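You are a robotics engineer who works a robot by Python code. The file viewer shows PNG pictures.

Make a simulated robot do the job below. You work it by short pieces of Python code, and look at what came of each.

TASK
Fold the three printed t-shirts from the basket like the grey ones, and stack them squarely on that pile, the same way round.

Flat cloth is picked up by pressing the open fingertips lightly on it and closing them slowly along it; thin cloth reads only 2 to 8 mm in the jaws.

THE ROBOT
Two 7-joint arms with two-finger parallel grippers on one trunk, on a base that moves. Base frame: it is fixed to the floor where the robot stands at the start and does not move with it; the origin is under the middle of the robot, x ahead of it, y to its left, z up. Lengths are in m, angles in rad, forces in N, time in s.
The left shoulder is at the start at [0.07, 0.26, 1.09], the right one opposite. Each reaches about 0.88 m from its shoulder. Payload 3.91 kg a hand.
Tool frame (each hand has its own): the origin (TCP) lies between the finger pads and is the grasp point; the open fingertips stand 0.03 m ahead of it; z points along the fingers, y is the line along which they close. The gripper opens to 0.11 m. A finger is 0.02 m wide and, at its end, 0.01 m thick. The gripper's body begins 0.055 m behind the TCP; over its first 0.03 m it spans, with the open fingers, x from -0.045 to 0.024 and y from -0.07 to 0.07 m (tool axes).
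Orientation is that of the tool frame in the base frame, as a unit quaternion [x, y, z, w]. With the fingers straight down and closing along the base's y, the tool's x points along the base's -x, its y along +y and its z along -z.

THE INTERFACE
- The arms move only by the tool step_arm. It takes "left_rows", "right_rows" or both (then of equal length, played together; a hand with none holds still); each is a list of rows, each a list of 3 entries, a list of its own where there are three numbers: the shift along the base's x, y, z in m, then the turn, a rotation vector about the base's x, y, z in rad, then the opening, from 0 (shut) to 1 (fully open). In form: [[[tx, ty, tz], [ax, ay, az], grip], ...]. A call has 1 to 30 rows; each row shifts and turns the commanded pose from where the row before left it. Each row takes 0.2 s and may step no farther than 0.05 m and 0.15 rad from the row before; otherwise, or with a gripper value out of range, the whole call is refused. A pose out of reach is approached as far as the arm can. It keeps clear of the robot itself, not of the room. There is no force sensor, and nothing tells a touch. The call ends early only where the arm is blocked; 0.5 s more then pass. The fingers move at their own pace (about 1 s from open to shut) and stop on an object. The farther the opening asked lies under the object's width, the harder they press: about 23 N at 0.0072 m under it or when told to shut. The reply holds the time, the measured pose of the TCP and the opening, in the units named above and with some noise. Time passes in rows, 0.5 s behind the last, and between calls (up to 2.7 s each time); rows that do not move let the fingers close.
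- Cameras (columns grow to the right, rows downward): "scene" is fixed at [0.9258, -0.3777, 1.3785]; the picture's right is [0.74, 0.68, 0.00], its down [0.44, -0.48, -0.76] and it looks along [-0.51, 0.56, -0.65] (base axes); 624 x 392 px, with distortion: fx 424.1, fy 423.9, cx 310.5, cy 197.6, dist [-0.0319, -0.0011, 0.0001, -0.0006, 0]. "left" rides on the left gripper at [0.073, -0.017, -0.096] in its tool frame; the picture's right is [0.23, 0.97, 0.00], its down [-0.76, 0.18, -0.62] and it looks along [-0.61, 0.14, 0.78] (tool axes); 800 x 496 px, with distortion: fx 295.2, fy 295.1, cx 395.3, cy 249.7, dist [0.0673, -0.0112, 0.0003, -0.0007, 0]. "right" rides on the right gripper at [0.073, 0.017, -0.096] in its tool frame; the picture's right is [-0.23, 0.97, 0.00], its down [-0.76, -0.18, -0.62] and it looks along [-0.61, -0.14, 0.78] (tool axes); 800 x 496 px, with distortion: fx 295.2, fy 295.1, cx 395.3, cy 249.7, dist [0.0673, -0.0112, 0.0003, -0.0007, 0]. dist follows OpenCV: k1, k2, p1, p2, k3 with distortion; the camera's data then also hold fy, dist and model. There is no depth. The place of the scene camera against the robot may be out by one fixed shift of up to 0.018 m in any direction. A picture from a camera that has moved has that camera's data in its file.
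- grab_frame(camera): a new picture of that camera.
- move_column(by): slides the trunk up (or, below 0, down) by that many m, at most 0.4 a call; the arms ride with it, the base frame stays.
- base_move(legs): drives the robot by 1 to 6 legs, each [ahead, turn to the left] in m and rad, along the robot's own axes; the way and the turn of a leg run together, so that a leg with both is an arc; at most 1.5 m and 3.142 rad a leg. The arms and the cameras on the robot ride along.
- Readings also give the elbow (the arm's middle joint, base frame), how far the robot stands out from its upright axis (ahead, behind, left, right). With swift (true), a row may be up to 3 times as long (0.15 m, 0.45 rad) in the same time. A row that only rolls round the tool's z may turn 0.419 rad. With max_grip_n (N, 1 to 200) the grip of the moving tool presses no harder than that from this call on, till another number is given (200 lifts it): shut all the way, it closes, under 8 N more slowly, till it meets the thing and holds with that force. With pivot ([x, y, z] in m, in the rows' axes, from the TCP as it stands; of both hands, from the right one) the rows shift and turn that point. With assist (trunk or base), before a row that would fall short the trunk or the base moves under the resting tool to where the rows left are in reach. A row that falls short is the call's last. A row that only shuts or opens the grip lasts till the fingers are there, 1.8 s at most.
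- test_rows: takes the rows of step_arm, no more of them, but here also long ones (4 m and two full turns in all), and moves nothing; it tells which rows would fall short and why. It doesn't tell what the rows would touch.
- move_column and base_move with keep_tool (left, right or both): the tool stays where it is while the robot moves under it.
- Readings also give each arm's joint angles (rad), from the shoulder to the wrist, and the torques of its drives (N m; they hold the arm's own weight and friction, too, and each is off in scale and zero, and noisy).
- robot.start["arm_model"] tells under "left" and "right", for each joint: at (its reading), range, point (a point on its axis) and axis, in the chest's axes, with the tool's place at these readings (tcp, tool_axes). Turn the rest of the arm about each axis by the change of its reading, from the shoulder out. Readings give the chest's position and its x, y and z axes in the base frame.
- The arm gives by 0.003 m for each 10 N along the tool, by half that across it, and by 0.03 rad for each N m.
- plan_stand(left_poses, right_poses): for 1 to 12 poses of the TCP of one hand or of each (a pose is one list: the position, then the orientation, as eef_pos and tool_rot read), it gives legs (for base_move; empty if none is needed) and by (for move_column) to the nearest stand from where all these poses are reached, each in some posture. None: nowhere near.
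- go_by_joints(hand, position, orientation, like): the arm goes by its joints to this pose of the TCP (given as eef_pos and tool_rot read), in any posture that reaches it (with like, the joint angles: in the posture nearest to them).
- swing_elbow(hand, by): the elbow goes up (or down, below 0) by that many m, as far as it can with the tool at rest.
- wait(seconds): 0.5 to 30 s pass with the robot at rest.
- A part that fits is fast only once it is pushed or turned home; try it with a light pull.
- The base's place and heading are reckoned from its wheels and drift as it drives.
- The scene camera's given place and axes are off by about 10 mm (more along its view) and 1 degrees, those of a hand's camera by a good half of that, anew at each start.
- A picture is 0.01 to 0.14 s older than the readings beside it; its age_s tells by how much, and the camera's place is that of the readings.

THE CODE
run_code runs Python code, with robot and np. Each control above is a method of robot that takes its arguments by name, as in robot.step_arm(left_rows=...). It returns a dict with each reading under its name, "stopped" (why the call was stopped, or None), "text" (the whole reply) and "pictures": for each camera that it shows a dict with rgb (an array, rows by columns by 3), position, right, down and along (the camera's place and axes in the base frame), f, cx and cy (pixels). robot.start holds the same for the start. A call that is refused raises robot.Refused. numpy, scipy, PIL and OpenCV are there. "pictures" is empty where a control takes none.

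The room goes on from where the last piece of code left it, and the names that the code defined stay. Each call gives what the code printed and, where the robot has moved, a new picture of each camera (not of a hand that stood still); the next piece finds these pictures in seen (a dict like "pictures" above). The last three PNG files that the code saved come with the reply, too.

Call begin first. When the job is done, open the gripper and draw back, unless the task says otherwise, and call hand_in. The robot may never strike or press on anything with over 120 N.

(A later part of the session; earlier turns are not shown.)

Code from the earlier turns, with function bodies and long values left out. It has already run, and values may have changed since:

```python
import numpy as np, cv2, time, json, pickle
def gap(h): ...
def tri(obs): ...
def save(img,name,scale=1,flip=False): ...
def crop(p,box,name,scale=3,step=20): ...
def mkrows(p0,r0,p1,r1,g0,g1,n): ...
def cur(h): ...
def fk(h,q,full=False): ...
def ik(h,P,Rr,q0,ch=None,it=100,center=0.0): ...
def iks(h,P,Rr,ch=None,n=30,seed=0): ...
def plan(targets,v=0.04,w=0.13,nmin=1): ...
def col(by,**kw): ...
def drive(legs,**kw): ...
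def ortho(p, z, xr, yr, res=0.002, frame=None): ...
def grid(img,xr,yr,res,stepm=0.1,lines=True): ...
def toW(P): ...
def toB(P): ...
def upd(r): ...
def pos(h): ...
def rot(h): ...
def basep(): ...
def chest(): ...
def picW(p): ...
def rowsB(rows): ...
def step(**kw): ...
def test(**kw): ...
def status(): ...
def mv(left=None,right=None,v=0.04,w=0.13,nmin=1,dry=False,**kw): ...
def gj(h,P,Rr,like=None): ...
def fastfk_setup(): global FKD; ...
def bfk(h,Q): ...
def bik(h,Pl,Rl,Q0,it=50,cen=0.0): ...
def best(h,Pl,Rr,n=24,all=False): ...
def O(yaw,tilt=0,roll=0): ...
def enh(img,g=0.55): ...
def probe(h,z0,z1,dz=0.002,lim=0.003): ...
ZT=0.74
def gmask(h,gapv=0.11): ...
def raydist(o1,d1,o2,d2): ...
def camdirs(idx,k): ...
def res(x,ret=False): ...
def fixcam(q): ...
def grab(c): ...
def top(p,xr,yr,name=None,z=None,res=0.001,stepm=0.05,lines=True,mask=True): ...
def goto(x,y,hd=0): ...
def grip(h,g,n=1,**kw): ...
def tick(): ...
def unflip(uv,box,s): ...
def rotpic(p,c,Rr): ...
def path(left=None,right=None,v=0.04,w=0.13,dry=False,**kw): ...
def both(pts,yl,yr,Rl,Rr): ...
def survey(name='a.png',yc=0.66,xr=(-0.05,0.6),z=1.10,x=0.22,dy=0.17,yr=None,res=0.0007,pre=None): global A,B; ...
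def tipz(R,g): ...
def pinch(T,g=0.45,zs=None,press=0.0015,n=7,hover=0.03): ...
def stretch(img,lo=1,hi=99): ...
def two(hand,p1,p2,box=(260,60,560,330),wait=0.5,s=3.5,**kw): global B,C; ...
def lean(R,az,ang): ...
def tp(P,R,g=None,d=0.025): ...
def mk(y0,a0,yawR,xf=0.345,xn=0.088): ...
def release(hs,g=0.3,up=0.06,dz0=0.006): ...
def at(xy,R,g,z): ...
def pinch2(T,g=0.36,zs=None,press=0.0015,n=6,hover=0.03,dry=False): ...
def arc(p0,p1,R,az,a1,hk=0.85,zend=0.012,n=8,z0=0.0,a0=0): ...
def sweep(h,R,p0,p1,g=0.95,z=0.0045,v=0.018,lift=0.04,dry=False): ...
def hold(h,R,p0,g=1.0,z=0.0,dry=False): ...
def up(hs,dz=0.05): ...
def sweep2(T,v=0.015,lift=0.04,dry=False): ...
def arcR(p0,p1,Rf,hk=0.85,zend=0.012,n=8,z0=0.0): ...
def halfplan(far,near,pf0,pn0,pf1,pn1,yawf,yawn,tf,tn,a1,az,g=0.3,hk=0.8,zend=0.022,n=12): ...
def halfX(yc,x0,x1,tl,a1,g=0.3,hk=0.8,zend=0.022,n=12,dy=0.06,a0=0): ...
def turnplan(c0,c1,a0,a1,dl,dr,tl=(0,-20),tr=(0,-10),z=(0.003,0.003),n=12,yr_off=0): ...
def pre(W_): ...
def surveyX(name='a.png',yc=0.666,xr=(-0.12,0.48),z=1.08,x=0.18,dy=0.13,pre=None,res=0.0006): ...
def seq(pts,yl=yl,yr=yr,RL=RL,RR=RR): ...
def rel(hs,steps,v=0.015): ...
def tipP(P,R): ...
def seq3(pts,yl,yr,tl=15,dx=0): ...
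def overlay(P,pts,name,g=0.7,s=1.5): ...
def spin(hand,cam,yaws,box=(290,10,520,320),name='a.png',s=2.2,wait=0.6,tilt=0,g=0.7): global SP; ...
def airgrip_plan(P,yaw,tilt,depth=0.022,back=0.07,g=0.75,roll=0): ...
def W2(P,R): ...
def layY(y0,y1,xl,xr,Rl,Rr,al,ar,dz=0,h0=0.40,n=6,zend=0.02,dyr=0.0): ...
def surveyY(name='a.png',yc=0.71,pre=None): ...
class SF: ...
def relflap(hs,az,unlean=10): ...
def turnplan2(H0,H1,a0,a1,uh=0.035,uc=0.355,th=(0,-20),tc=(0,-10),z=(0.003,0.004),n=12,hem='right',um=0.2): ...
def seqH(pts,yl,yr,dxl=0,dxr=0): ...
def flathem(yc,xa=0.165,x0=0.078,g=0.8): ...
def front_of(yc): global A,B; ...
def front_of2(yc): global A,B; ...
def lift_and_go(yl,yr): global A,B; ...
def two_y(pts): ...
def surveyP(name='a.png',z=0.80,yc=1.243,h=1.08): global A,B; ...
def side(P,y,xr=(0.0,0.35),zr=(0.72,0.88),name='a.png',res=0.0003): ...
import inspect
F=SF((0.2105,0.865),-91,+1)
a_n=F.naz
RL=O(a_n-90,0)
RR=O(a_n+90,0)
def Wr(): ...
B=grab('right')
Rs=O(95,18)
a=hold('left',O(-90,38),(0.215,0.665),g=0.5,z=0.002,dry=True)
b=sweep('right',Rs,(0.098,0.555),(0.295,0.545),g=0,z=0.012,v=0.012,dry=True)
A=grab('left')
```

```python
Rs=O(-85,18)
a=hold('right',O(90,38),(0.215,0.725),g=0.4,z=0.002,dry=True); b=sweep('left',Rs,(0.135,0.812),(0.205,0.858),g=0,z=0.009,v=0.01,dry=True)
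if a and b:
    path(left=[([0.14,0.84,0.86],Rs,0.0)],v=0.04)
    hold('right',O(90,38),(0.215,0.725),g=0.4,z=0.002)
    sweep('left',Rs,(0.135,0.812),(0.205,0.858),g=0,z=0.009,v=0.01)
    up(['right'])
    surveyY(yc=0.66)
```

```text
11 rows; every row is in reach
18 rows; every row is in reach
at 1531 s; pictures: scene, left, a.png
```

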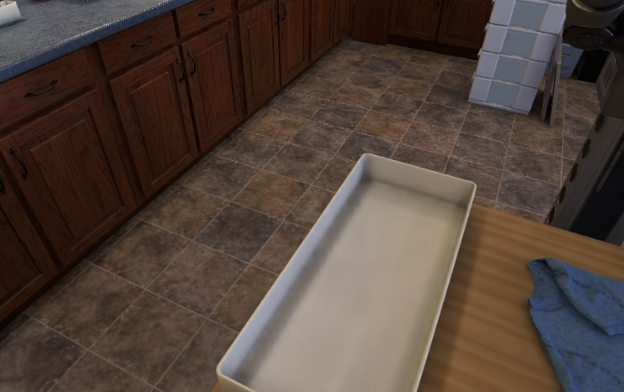

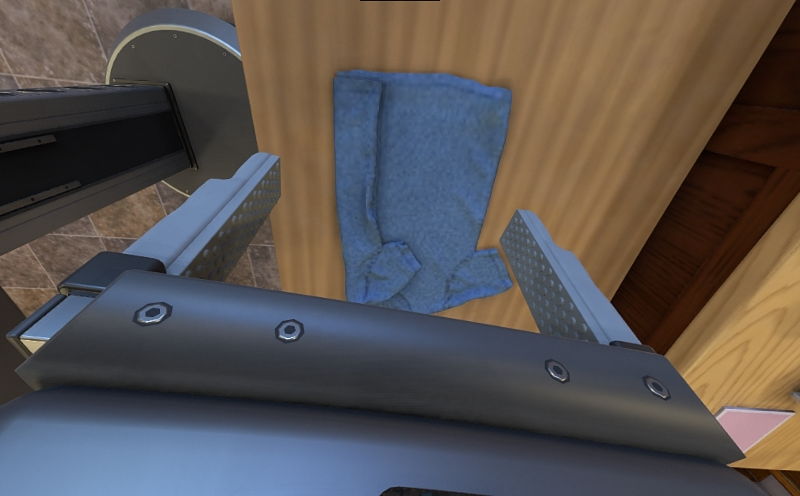

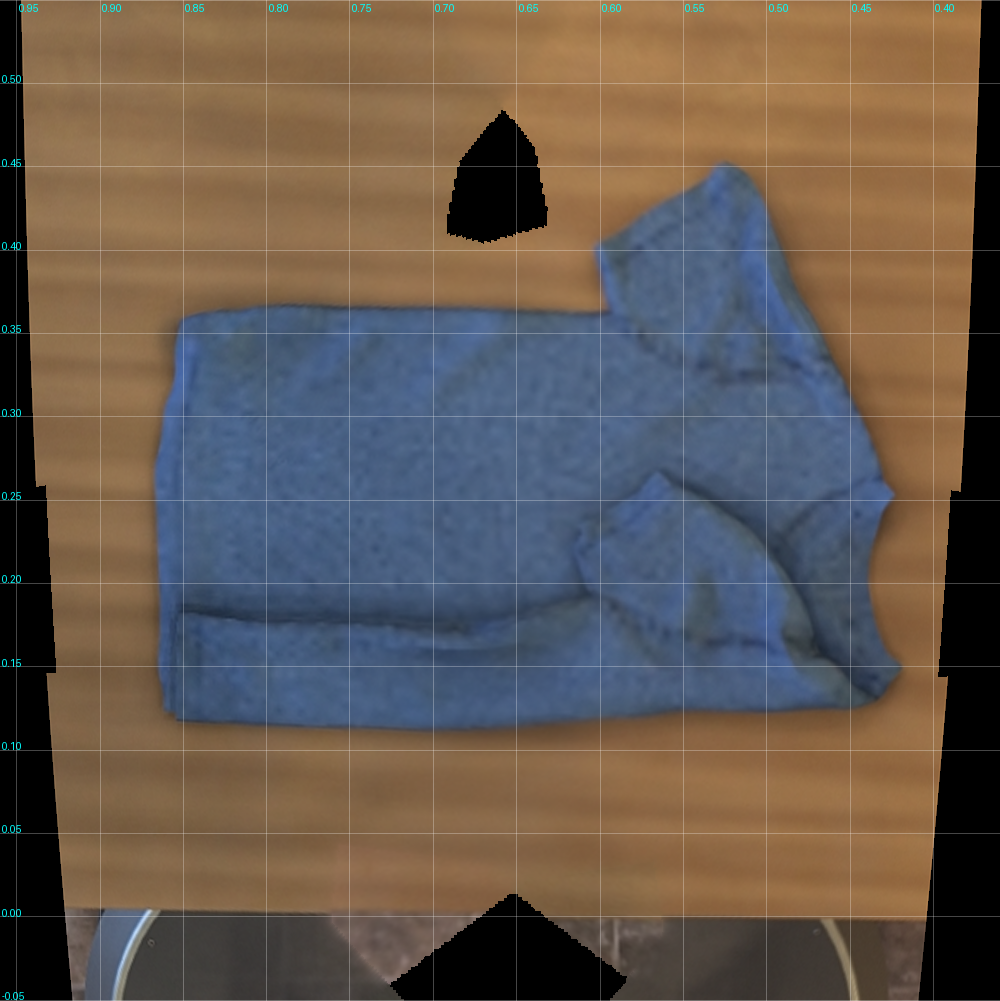

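```python
Rs=O(90,18)
a=hold('left',O(-90,38),(0.235,0.775),g=0.4,z=0.002,dry=True); b=sweep('right',Rs,(0.132,0.685),(0.215,0.685),g=0,z=0.0075,v=0.01,dry=True)
if a and b:
    hold('left',O(-90,38),(0.235,0.775),g=0.4,z=0.002)
    sweep('right',Rs,(0.132,0.685),(0.215,0.685),g=0,z=0.0075,v=0.01)
    up(['left'])
    surveyY(yc=0.66)
T={'left':(F(0.045,0.119),RL,a_n),'right':(F(0.350,0.135),RR,a_n)}
u_,d_=pinch2(T,g=0.29,dry=True)
AL=arc(F(0.045,0.119),F(0.045,0.050),RL,a_n,38,hk=1.1,zend=0.012)
AR=arc(F(0.350,0.135),F(0.350,0.045),RR,a_n,40,hk=1.1,zend=0.016)
ok=path(left=u_['left']+[(d_['left'],RL)]+AL,right=u_['right']+[(d_['right'],RR)]+AR,dry=True)
```

```text
10 rows; every row is in reach
22 rows; every row is in reach
19 rows; every row is in reach
at 1543 s; pictures: scene, a.png
```

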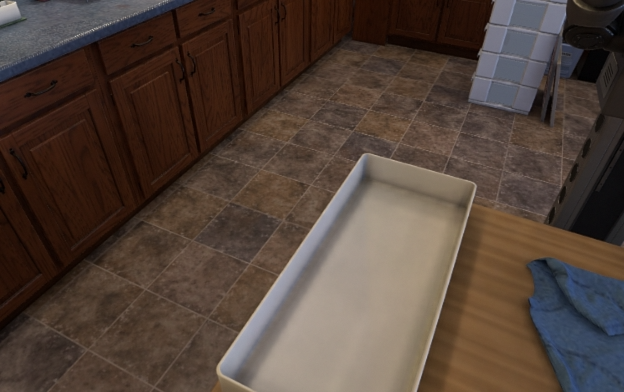

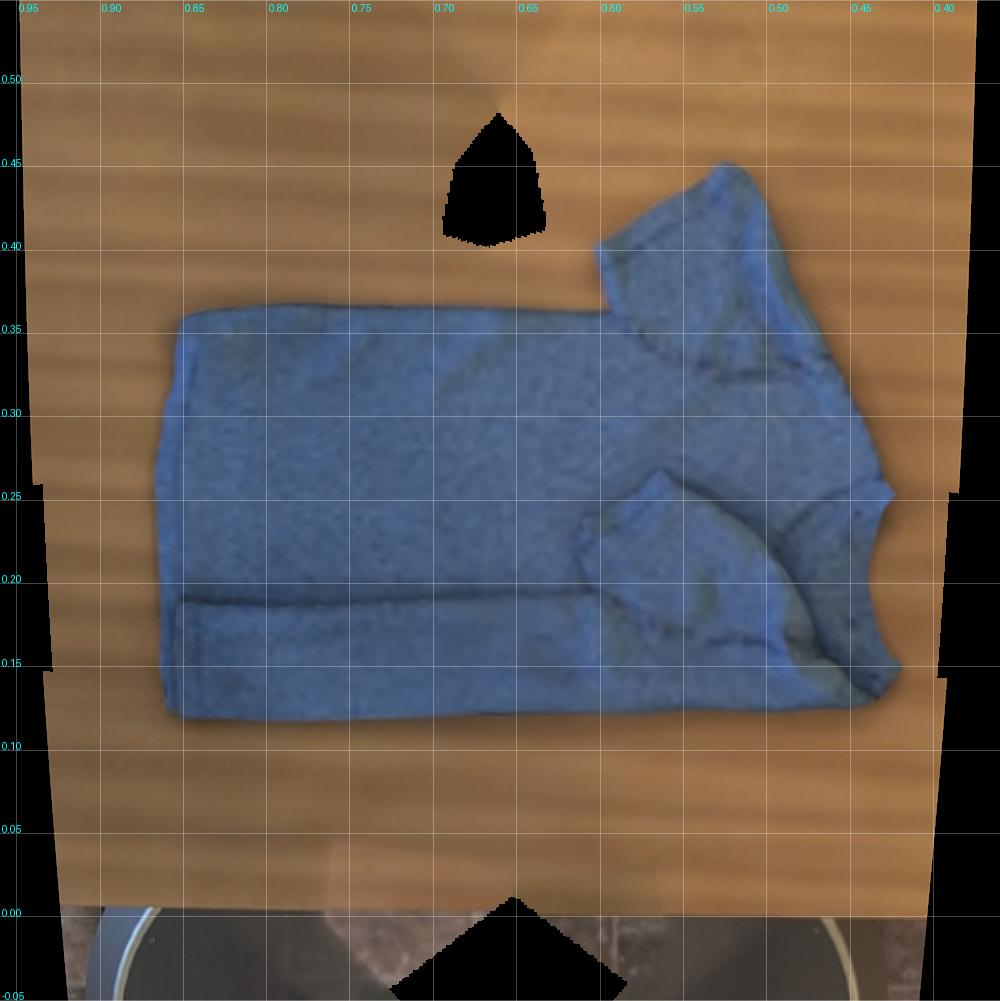

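```python
for ns in (0.15,0.143,0.135):
    T={'left':(F(0.045,0.119),RL,a_n),'right':(F(0.345,ns),RR,a_n)}
    u_,d_=pinch2(T,g=0.29,dry=True)
    AL=arc(F(0.045,0.119),F(0.045,0.050),RL,a_n,38,hk=1.1,zend=0.012)
    AR=arc(F(0.345,ns),F(0.345,0.178-ns),RR,a_n,40,hk=1.05,zend=0.016)
    ok=path(left=u_['left']+[(d_['left'],RL)]+AL,right=u_['right']+[(d_['right'],RR)]+AR,dry=True)
    if ok: break
print(ns)
if ok:
    pinch2(T,g=0.29,press=0.0005)
```

```text
20 rows; every row is in reach
0.15
{'left': array([-0.0027,  0.0015,  0.0028]), 'right': array([-0.0004,  0.0006,  0.0026])}
gap {'left': 0.0046, 'right': 0.004}
at 1548 s; pictures: scene, right, left
```

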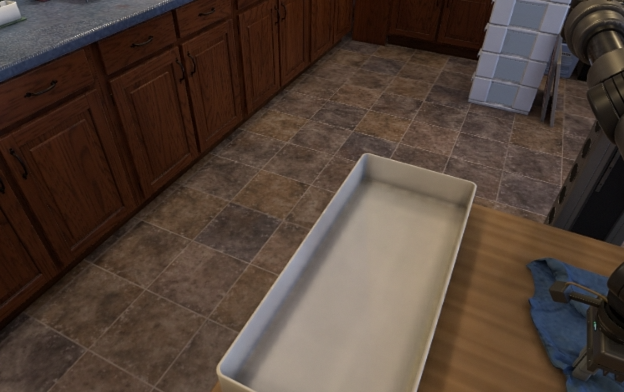

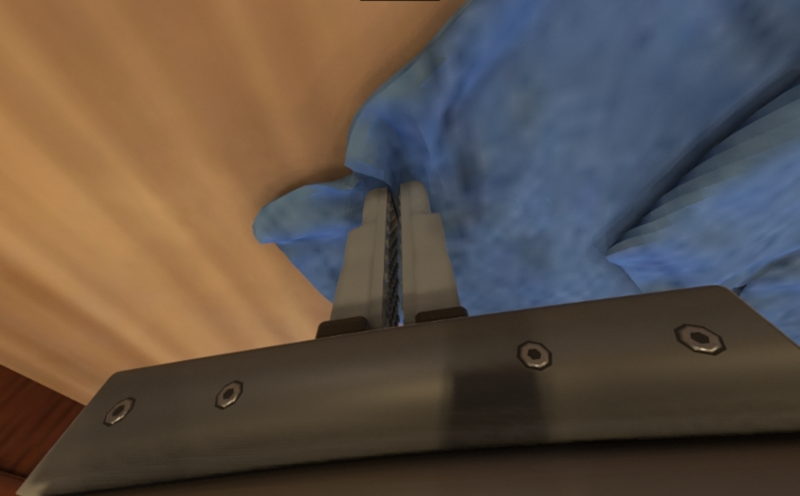

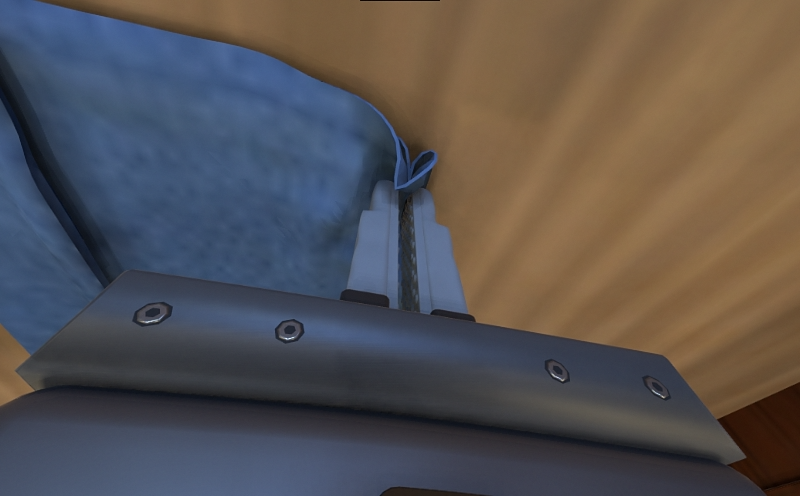

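```python
path(left=AL,right=AR,v=0.015)
print(gap('left'),gap('right'))
save(np.hstack([enh(grab('left')['rgb'],0.7),enh(grab('right')['rgb'],0.7)]),'b.png',0.8)
relflap(['left','right'],a_n+180,16)
surveyY(yc=0.66)
```

```text
0.0039 0.0024
at 1557 s; pictures: scene, right, left, b.png, a.png
```

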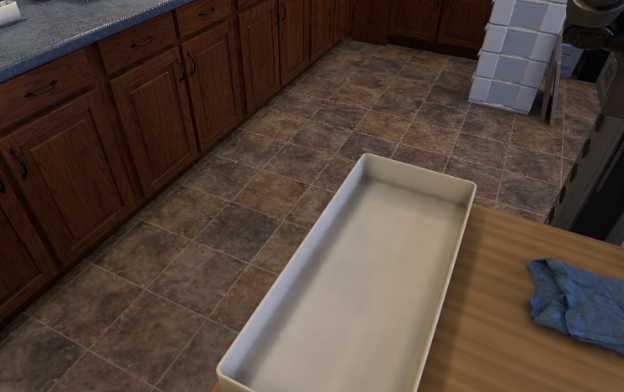

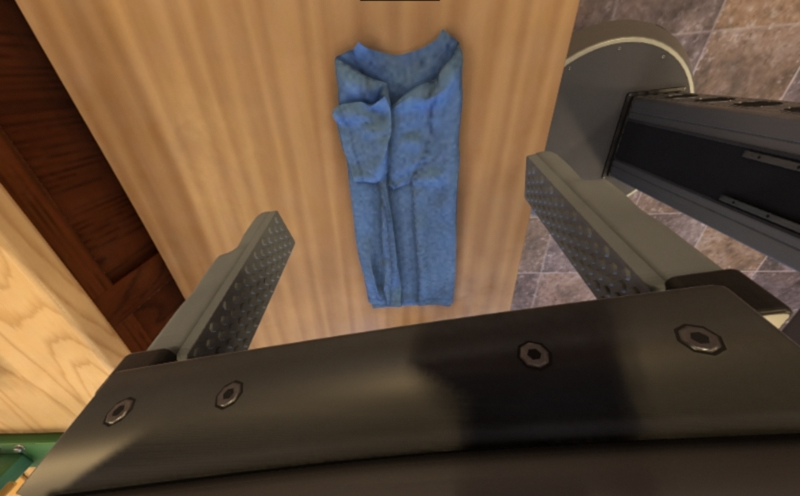

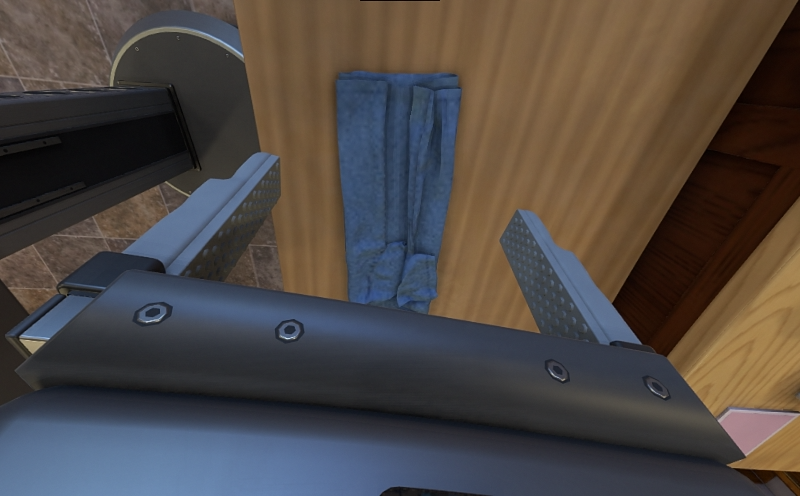

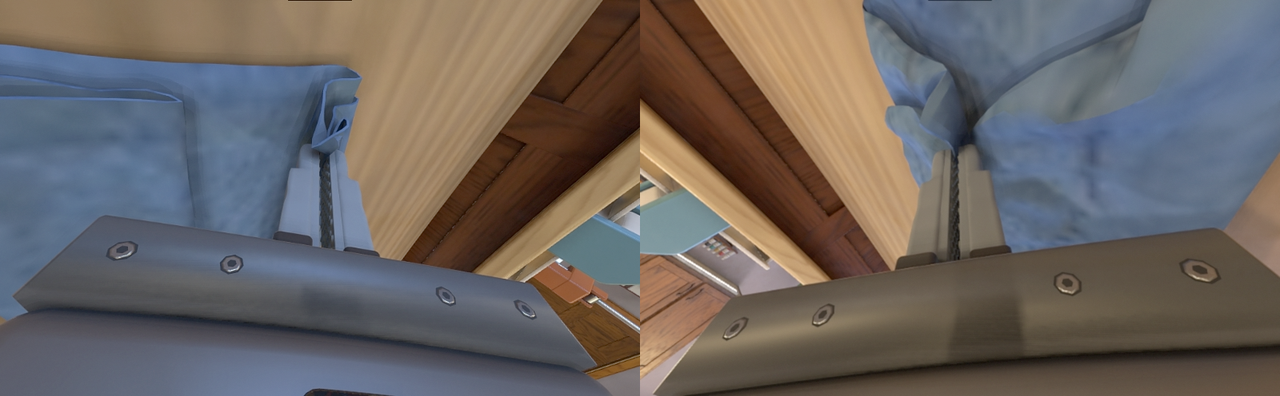

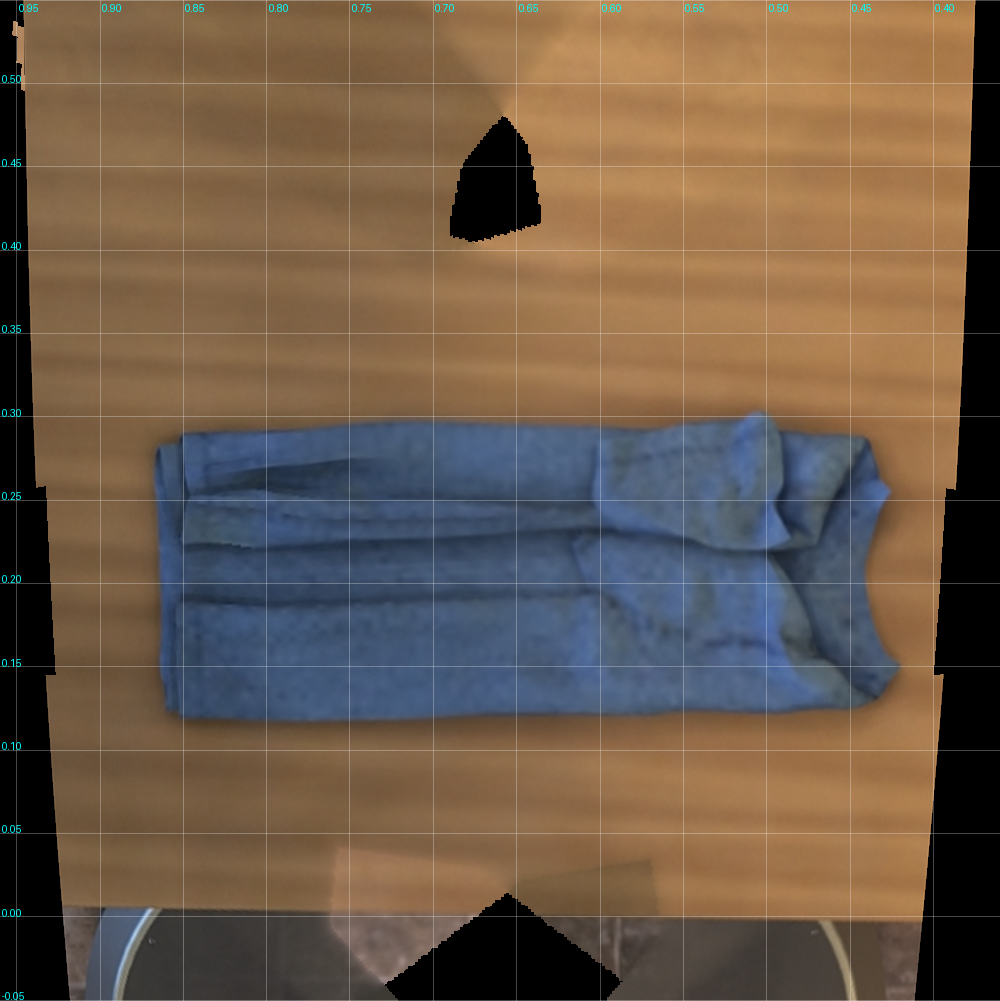

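```python
path(left=[([0.23,0.83,0.86],O(-100,0),1.0)],right=[([0.23,0.49,0.88],O(100,0),1.0)],v=0.048,w=0.145)
A=grab('left');B=grab('right')
save(np.hstack([enh(A['rgb'],0.7)[0:340,150:650],enh(B['rgb'],0.7)[0:340,150:650]]),'b.png',1.6)
```

```text
at 1559 s; pictures: scene, right, left, b.png
```

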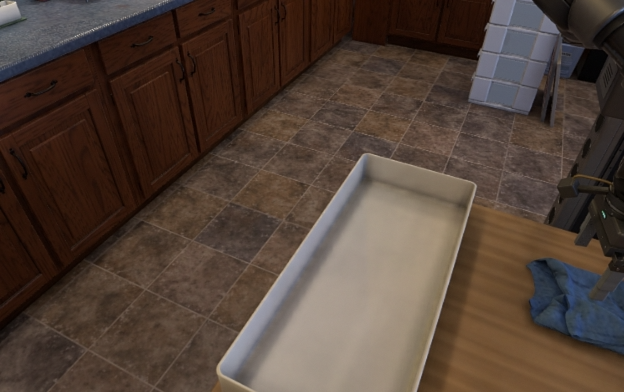

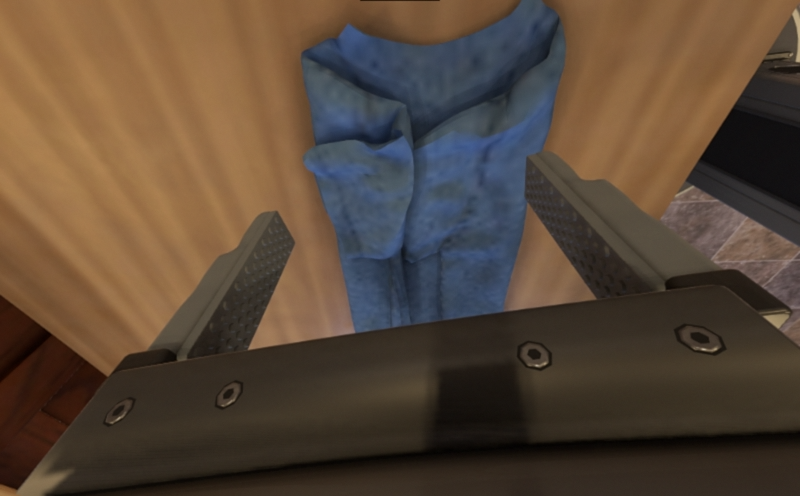

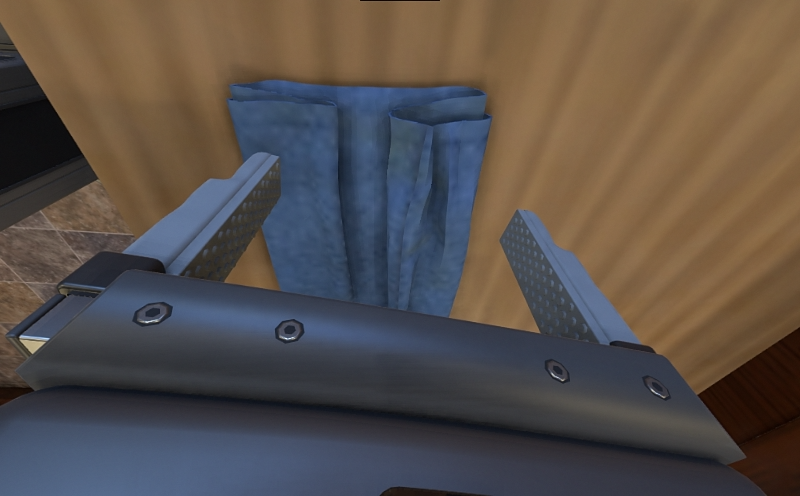

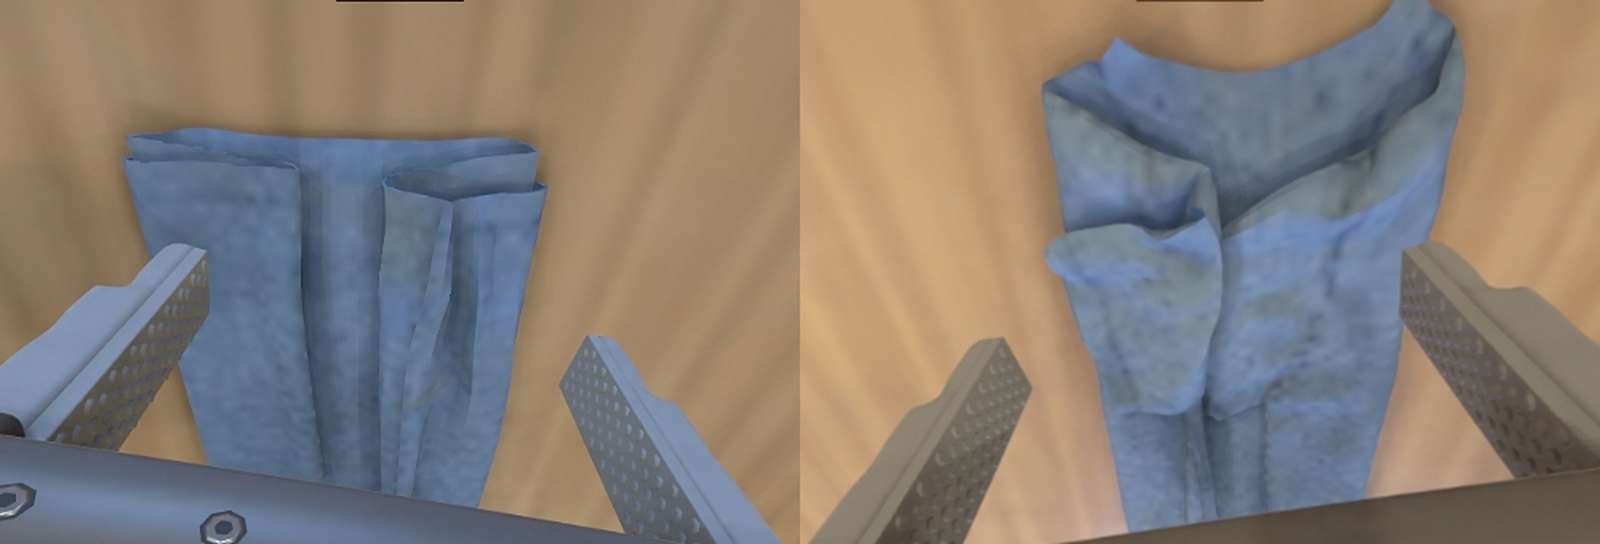

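```python
Rs=O(90,18)
a=hold('left',O(-90,40),(0.265,0.635),g=0.2,z=0.004,dry=True); b=sweep('right',Rs,(0.318,0.538),(0.135,0.54),g=0,z=0.016,v=0.012,dry=True)
if a and b:
    hold('left',O(-90,40),(0.265,0.635),g=0.2,z=0.004)
    sweep('right',Rs,(0.318,0.538),(0.135,0.54),g=0,z=0.016,v=0.012)
    up(['left'])
    surveyY(yc=0.66)
```

```text
9 rows; every row is in reach
25 rows; every row is in reach
at 1570 s; pictures: scene, right, left, a.png
```

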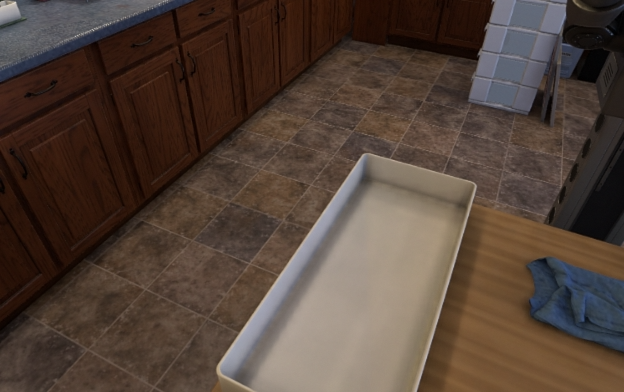

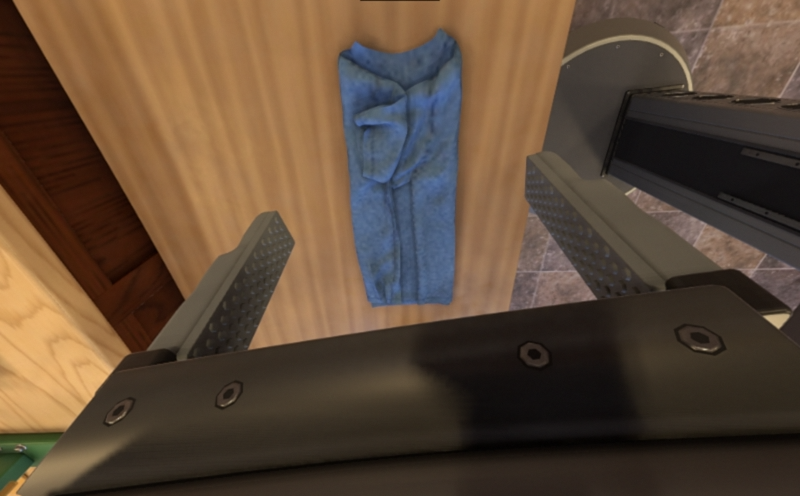

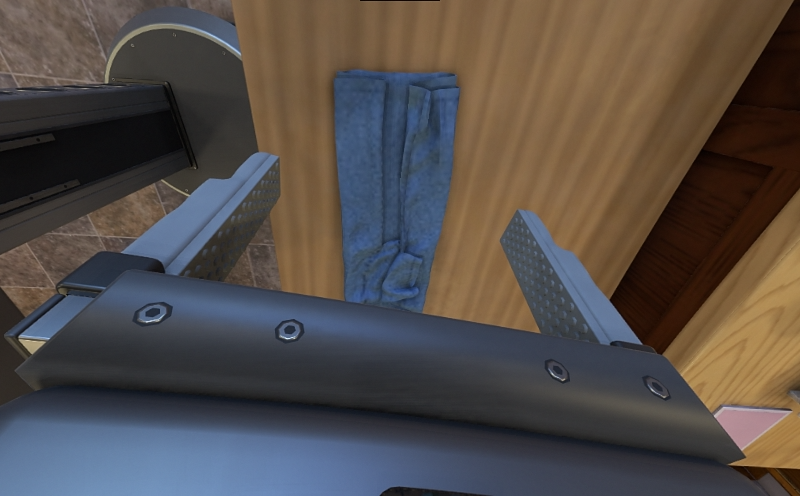

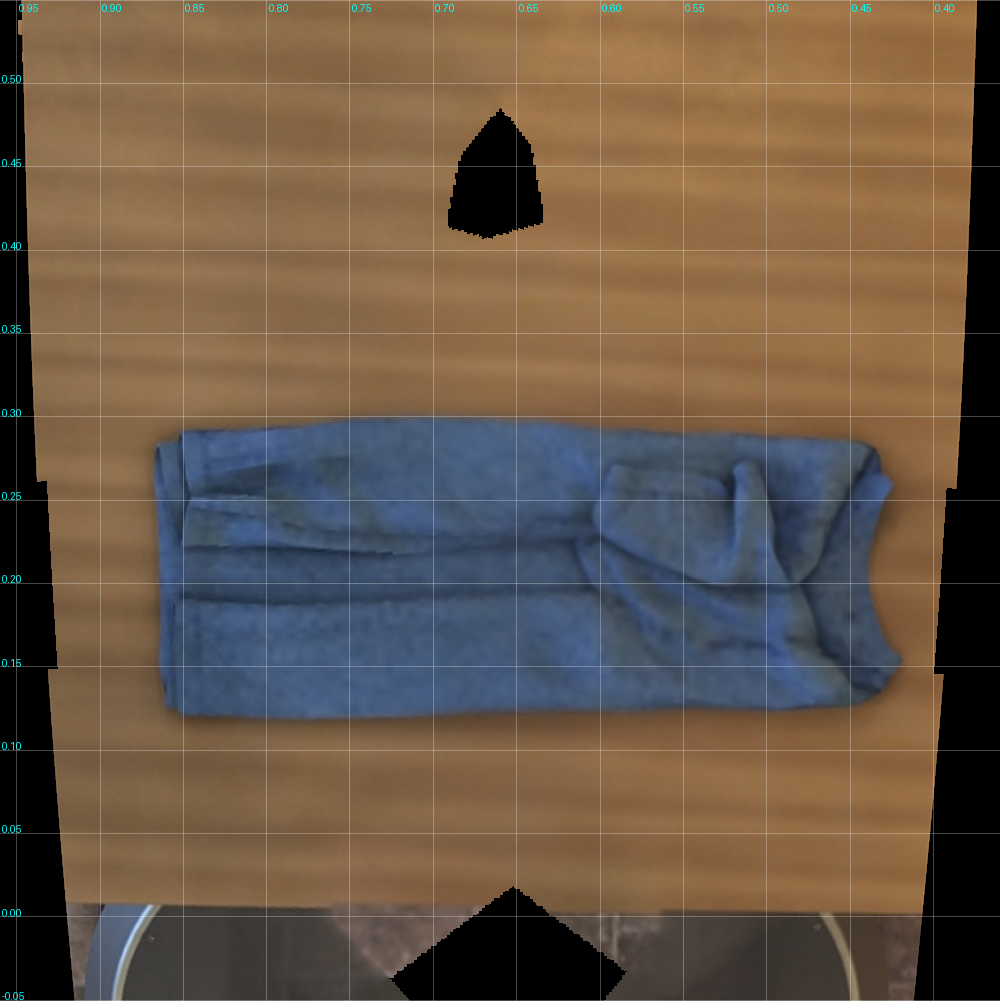

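```python
path(left=[([0.26,0.63,0.86],O(-110,10),1.0)],right=[([0.23,0.47,0.87],O(100,0),1.0)],v=0.048,w=0.145)
A=grab('left');B=grab('right')
save(np.hstack([enh(A['rgb'],0.7)[0:340,150:650],enh(B['rgb'],0.7)[0:340,150:650]]),'b.png',1.6)
top(B,(0.11,0.31),(0.42,0.65),'a.png',res=0.00025,z=ZT+0.018,stepm=0.02,lines=False);
```

```text
at 1573 s; pictures: scene, right, left, b.png, a.png
```

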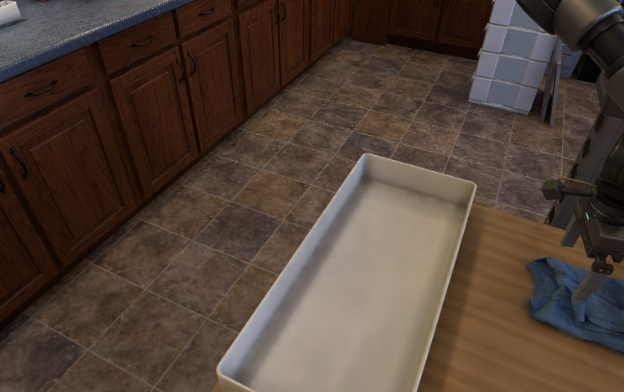

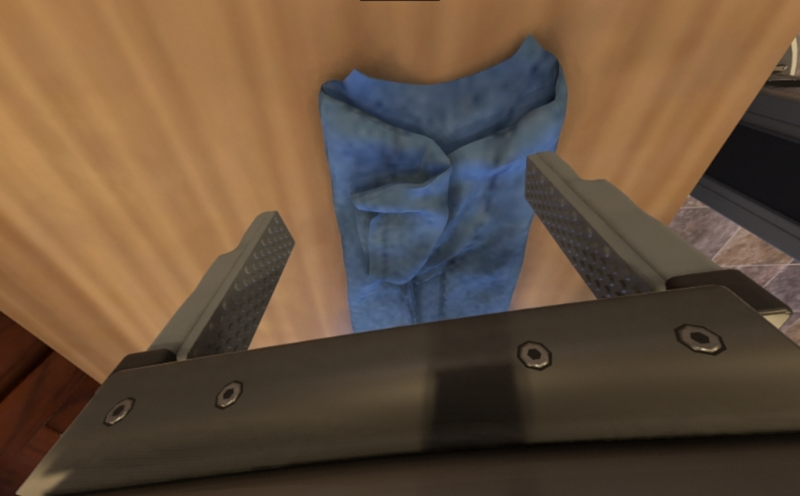

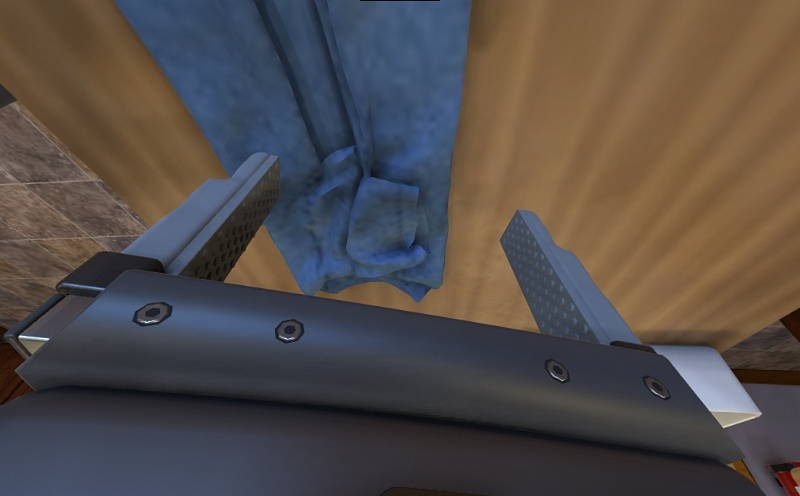

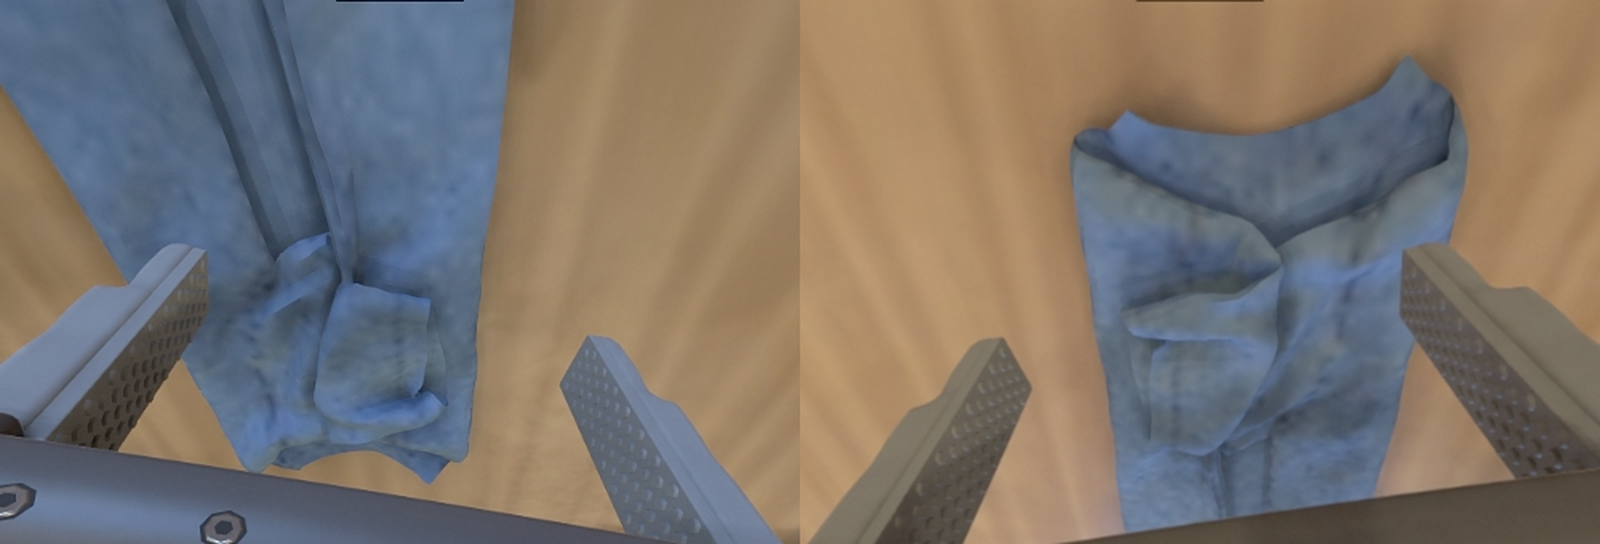

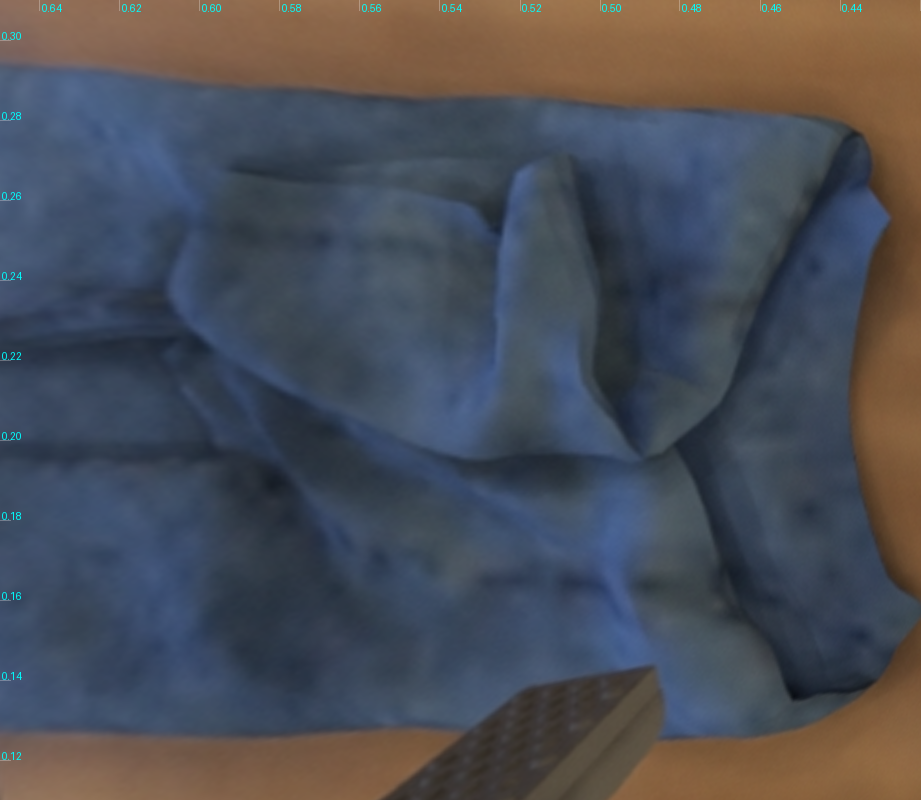

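```python
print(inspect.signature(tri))
try:
    print(tri(A,(427,254),B,(354,195)))
    print(tri(A,(418,187),B,(370,276)))
except Exception as e: print(e)
save(np.hstack([enh(A['rgb'],0.7)[160:300,320:460],enh(B['rgb'],0.7)[160:300,320:460]]),'b.png',5)
```

```text
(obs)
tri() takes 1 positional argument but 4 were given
at 1573 s; pictures: b.png
```

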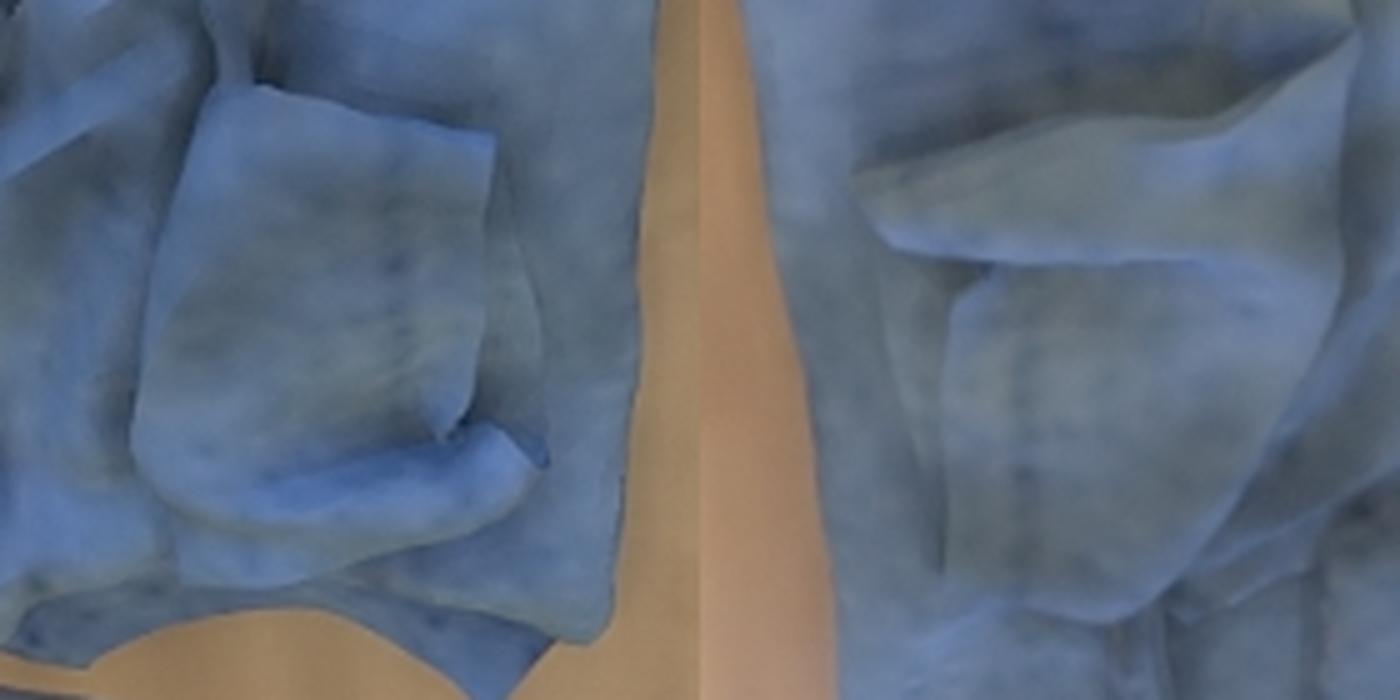

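```python
print(tri([(A,(429.5,253)),(B,(351,196))]))
print(tri([(A,(419,245)),(B,(358,209))]))
print(tri([(A,(418.5,187)),(B,(368.5,274))]))
print(tri([(A,(355,276)),(B,(451,167))]))
```

```text
(array([0.2702, 0.5077, 0.761 ]), [0.0001, 0.0001])
(array([0.2638, 0.5192, 0.7615]), [0.0026, 0.0026])
(array([0.2657, 0.5861, 0.7648]), [0.0003, 0.0003])
(array([0.196 , 0.4863, 0.7687]), [0.0011, 0.0011])
at 1573 s; pictures: none, as the robot has not moved
```

```python
Rp=O(175,0)
path(left=[([0.2,0.80,0.95],O(-100,0),1.0)],right=[([0.23,0.50,0.87],O(140,0),0.33)],v=0.048,w=0.145)
T={'right':((0.256,0.512),Rp,None)}
u_,d_=pinch2(T,g=0.33,zs=ZT+0.013,press=0,dry=True)
AR=arc((0.256,0.512),(0.150,0.540),Rp,0,35,hk=0.85,zend=0.020,z0=0.013)
if path(right=u_['right']+[(d_['right'],Rp)]+AR,dry=True):
    pinch2(T,g=0.33,zs=ZT+0.013,press=0,hover=0.02)
    path(right=AR[:2],v=0.012); print(gap('right'))
    save(enh(grab('left')['rgb'],0.7)[100:340,250:550],'a.png',3)
```

```text
16 rows; every row is in reach
{'right': array([0.0001, 0.0004, 0.0016])}
gap {'right': 0.0031}
0.0031
at 1582 s; pictures: scene, right, left, a.png
```

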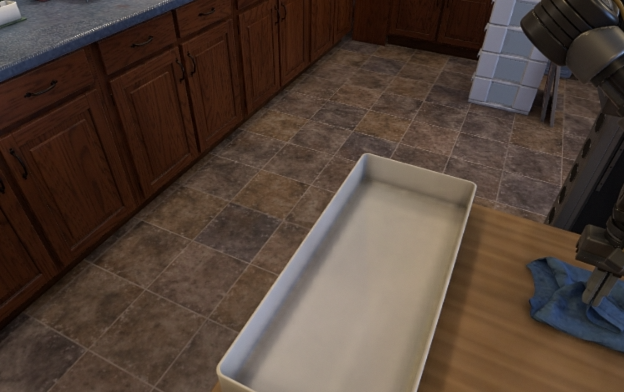

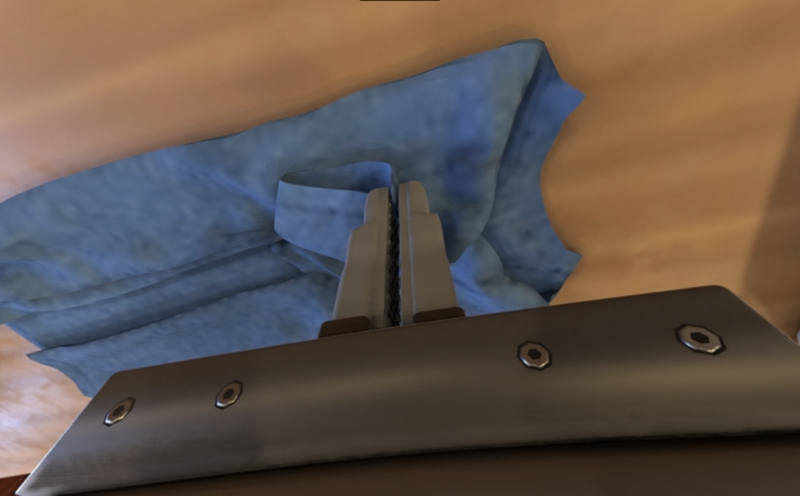

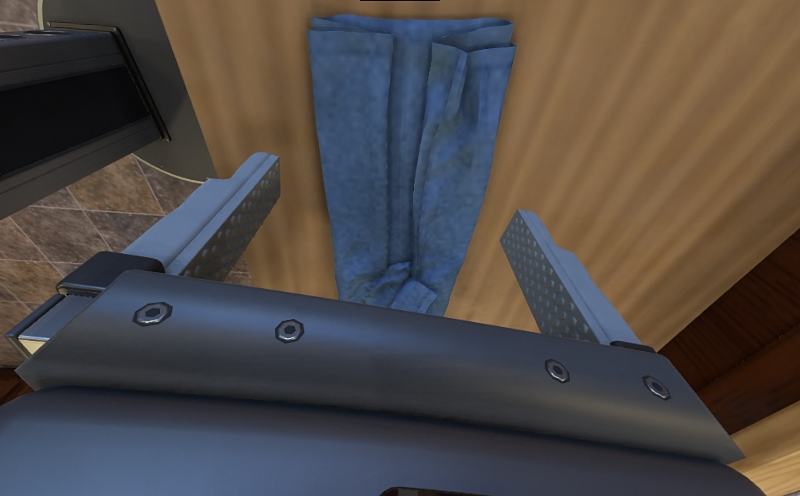

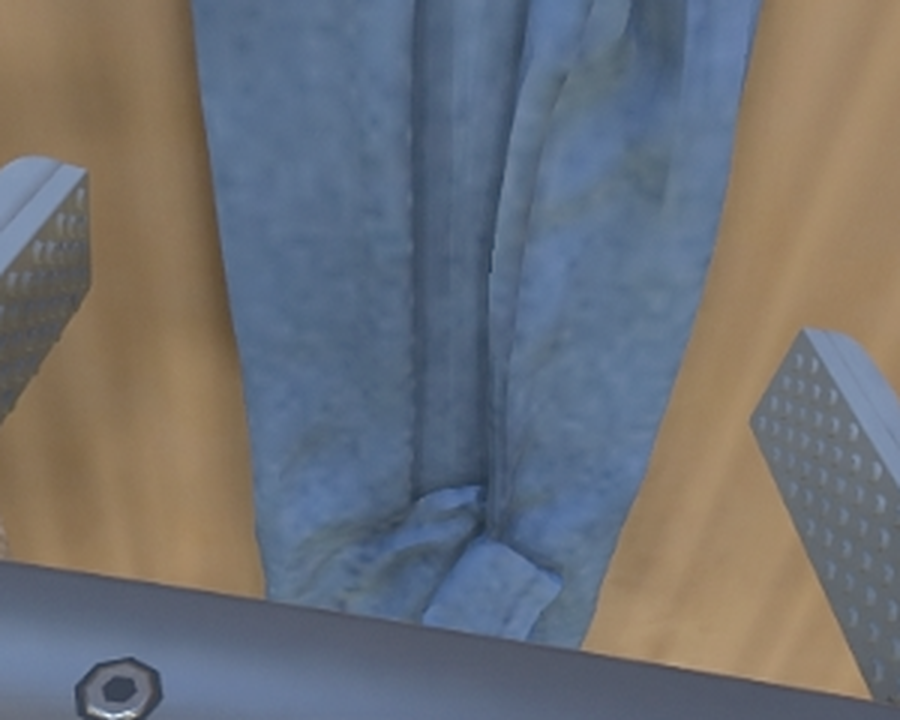

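```python
AR=arc((0.256,0.512),(0.150,0.530),Rp,0,35,hk=0.85,zend=0.019,z0=0.013)
path(right=AR[2:],v=0.012); print(gap('right'))
save(enh(grab('right')['rgb'],0.7),'b.png')
p,R=cur('right')[:2]
path(right=[(p+[0,0,0.002],R,0.22),(None,None,0.22),(p+[-0.015,0,0.018],R,0.22),(p+[-0.02,0,0.07],R,0.22)],v=0.014)
surveyY(yc=0.66,pre=[([0.2,0.81,1.05],O(-100,-8),1.0),([0.17,0.51,0.95],O(140,-10),1.0)])
```

```text
0.0031
at 1590 s; pictures: scene, right, left, b.png, a.png
```

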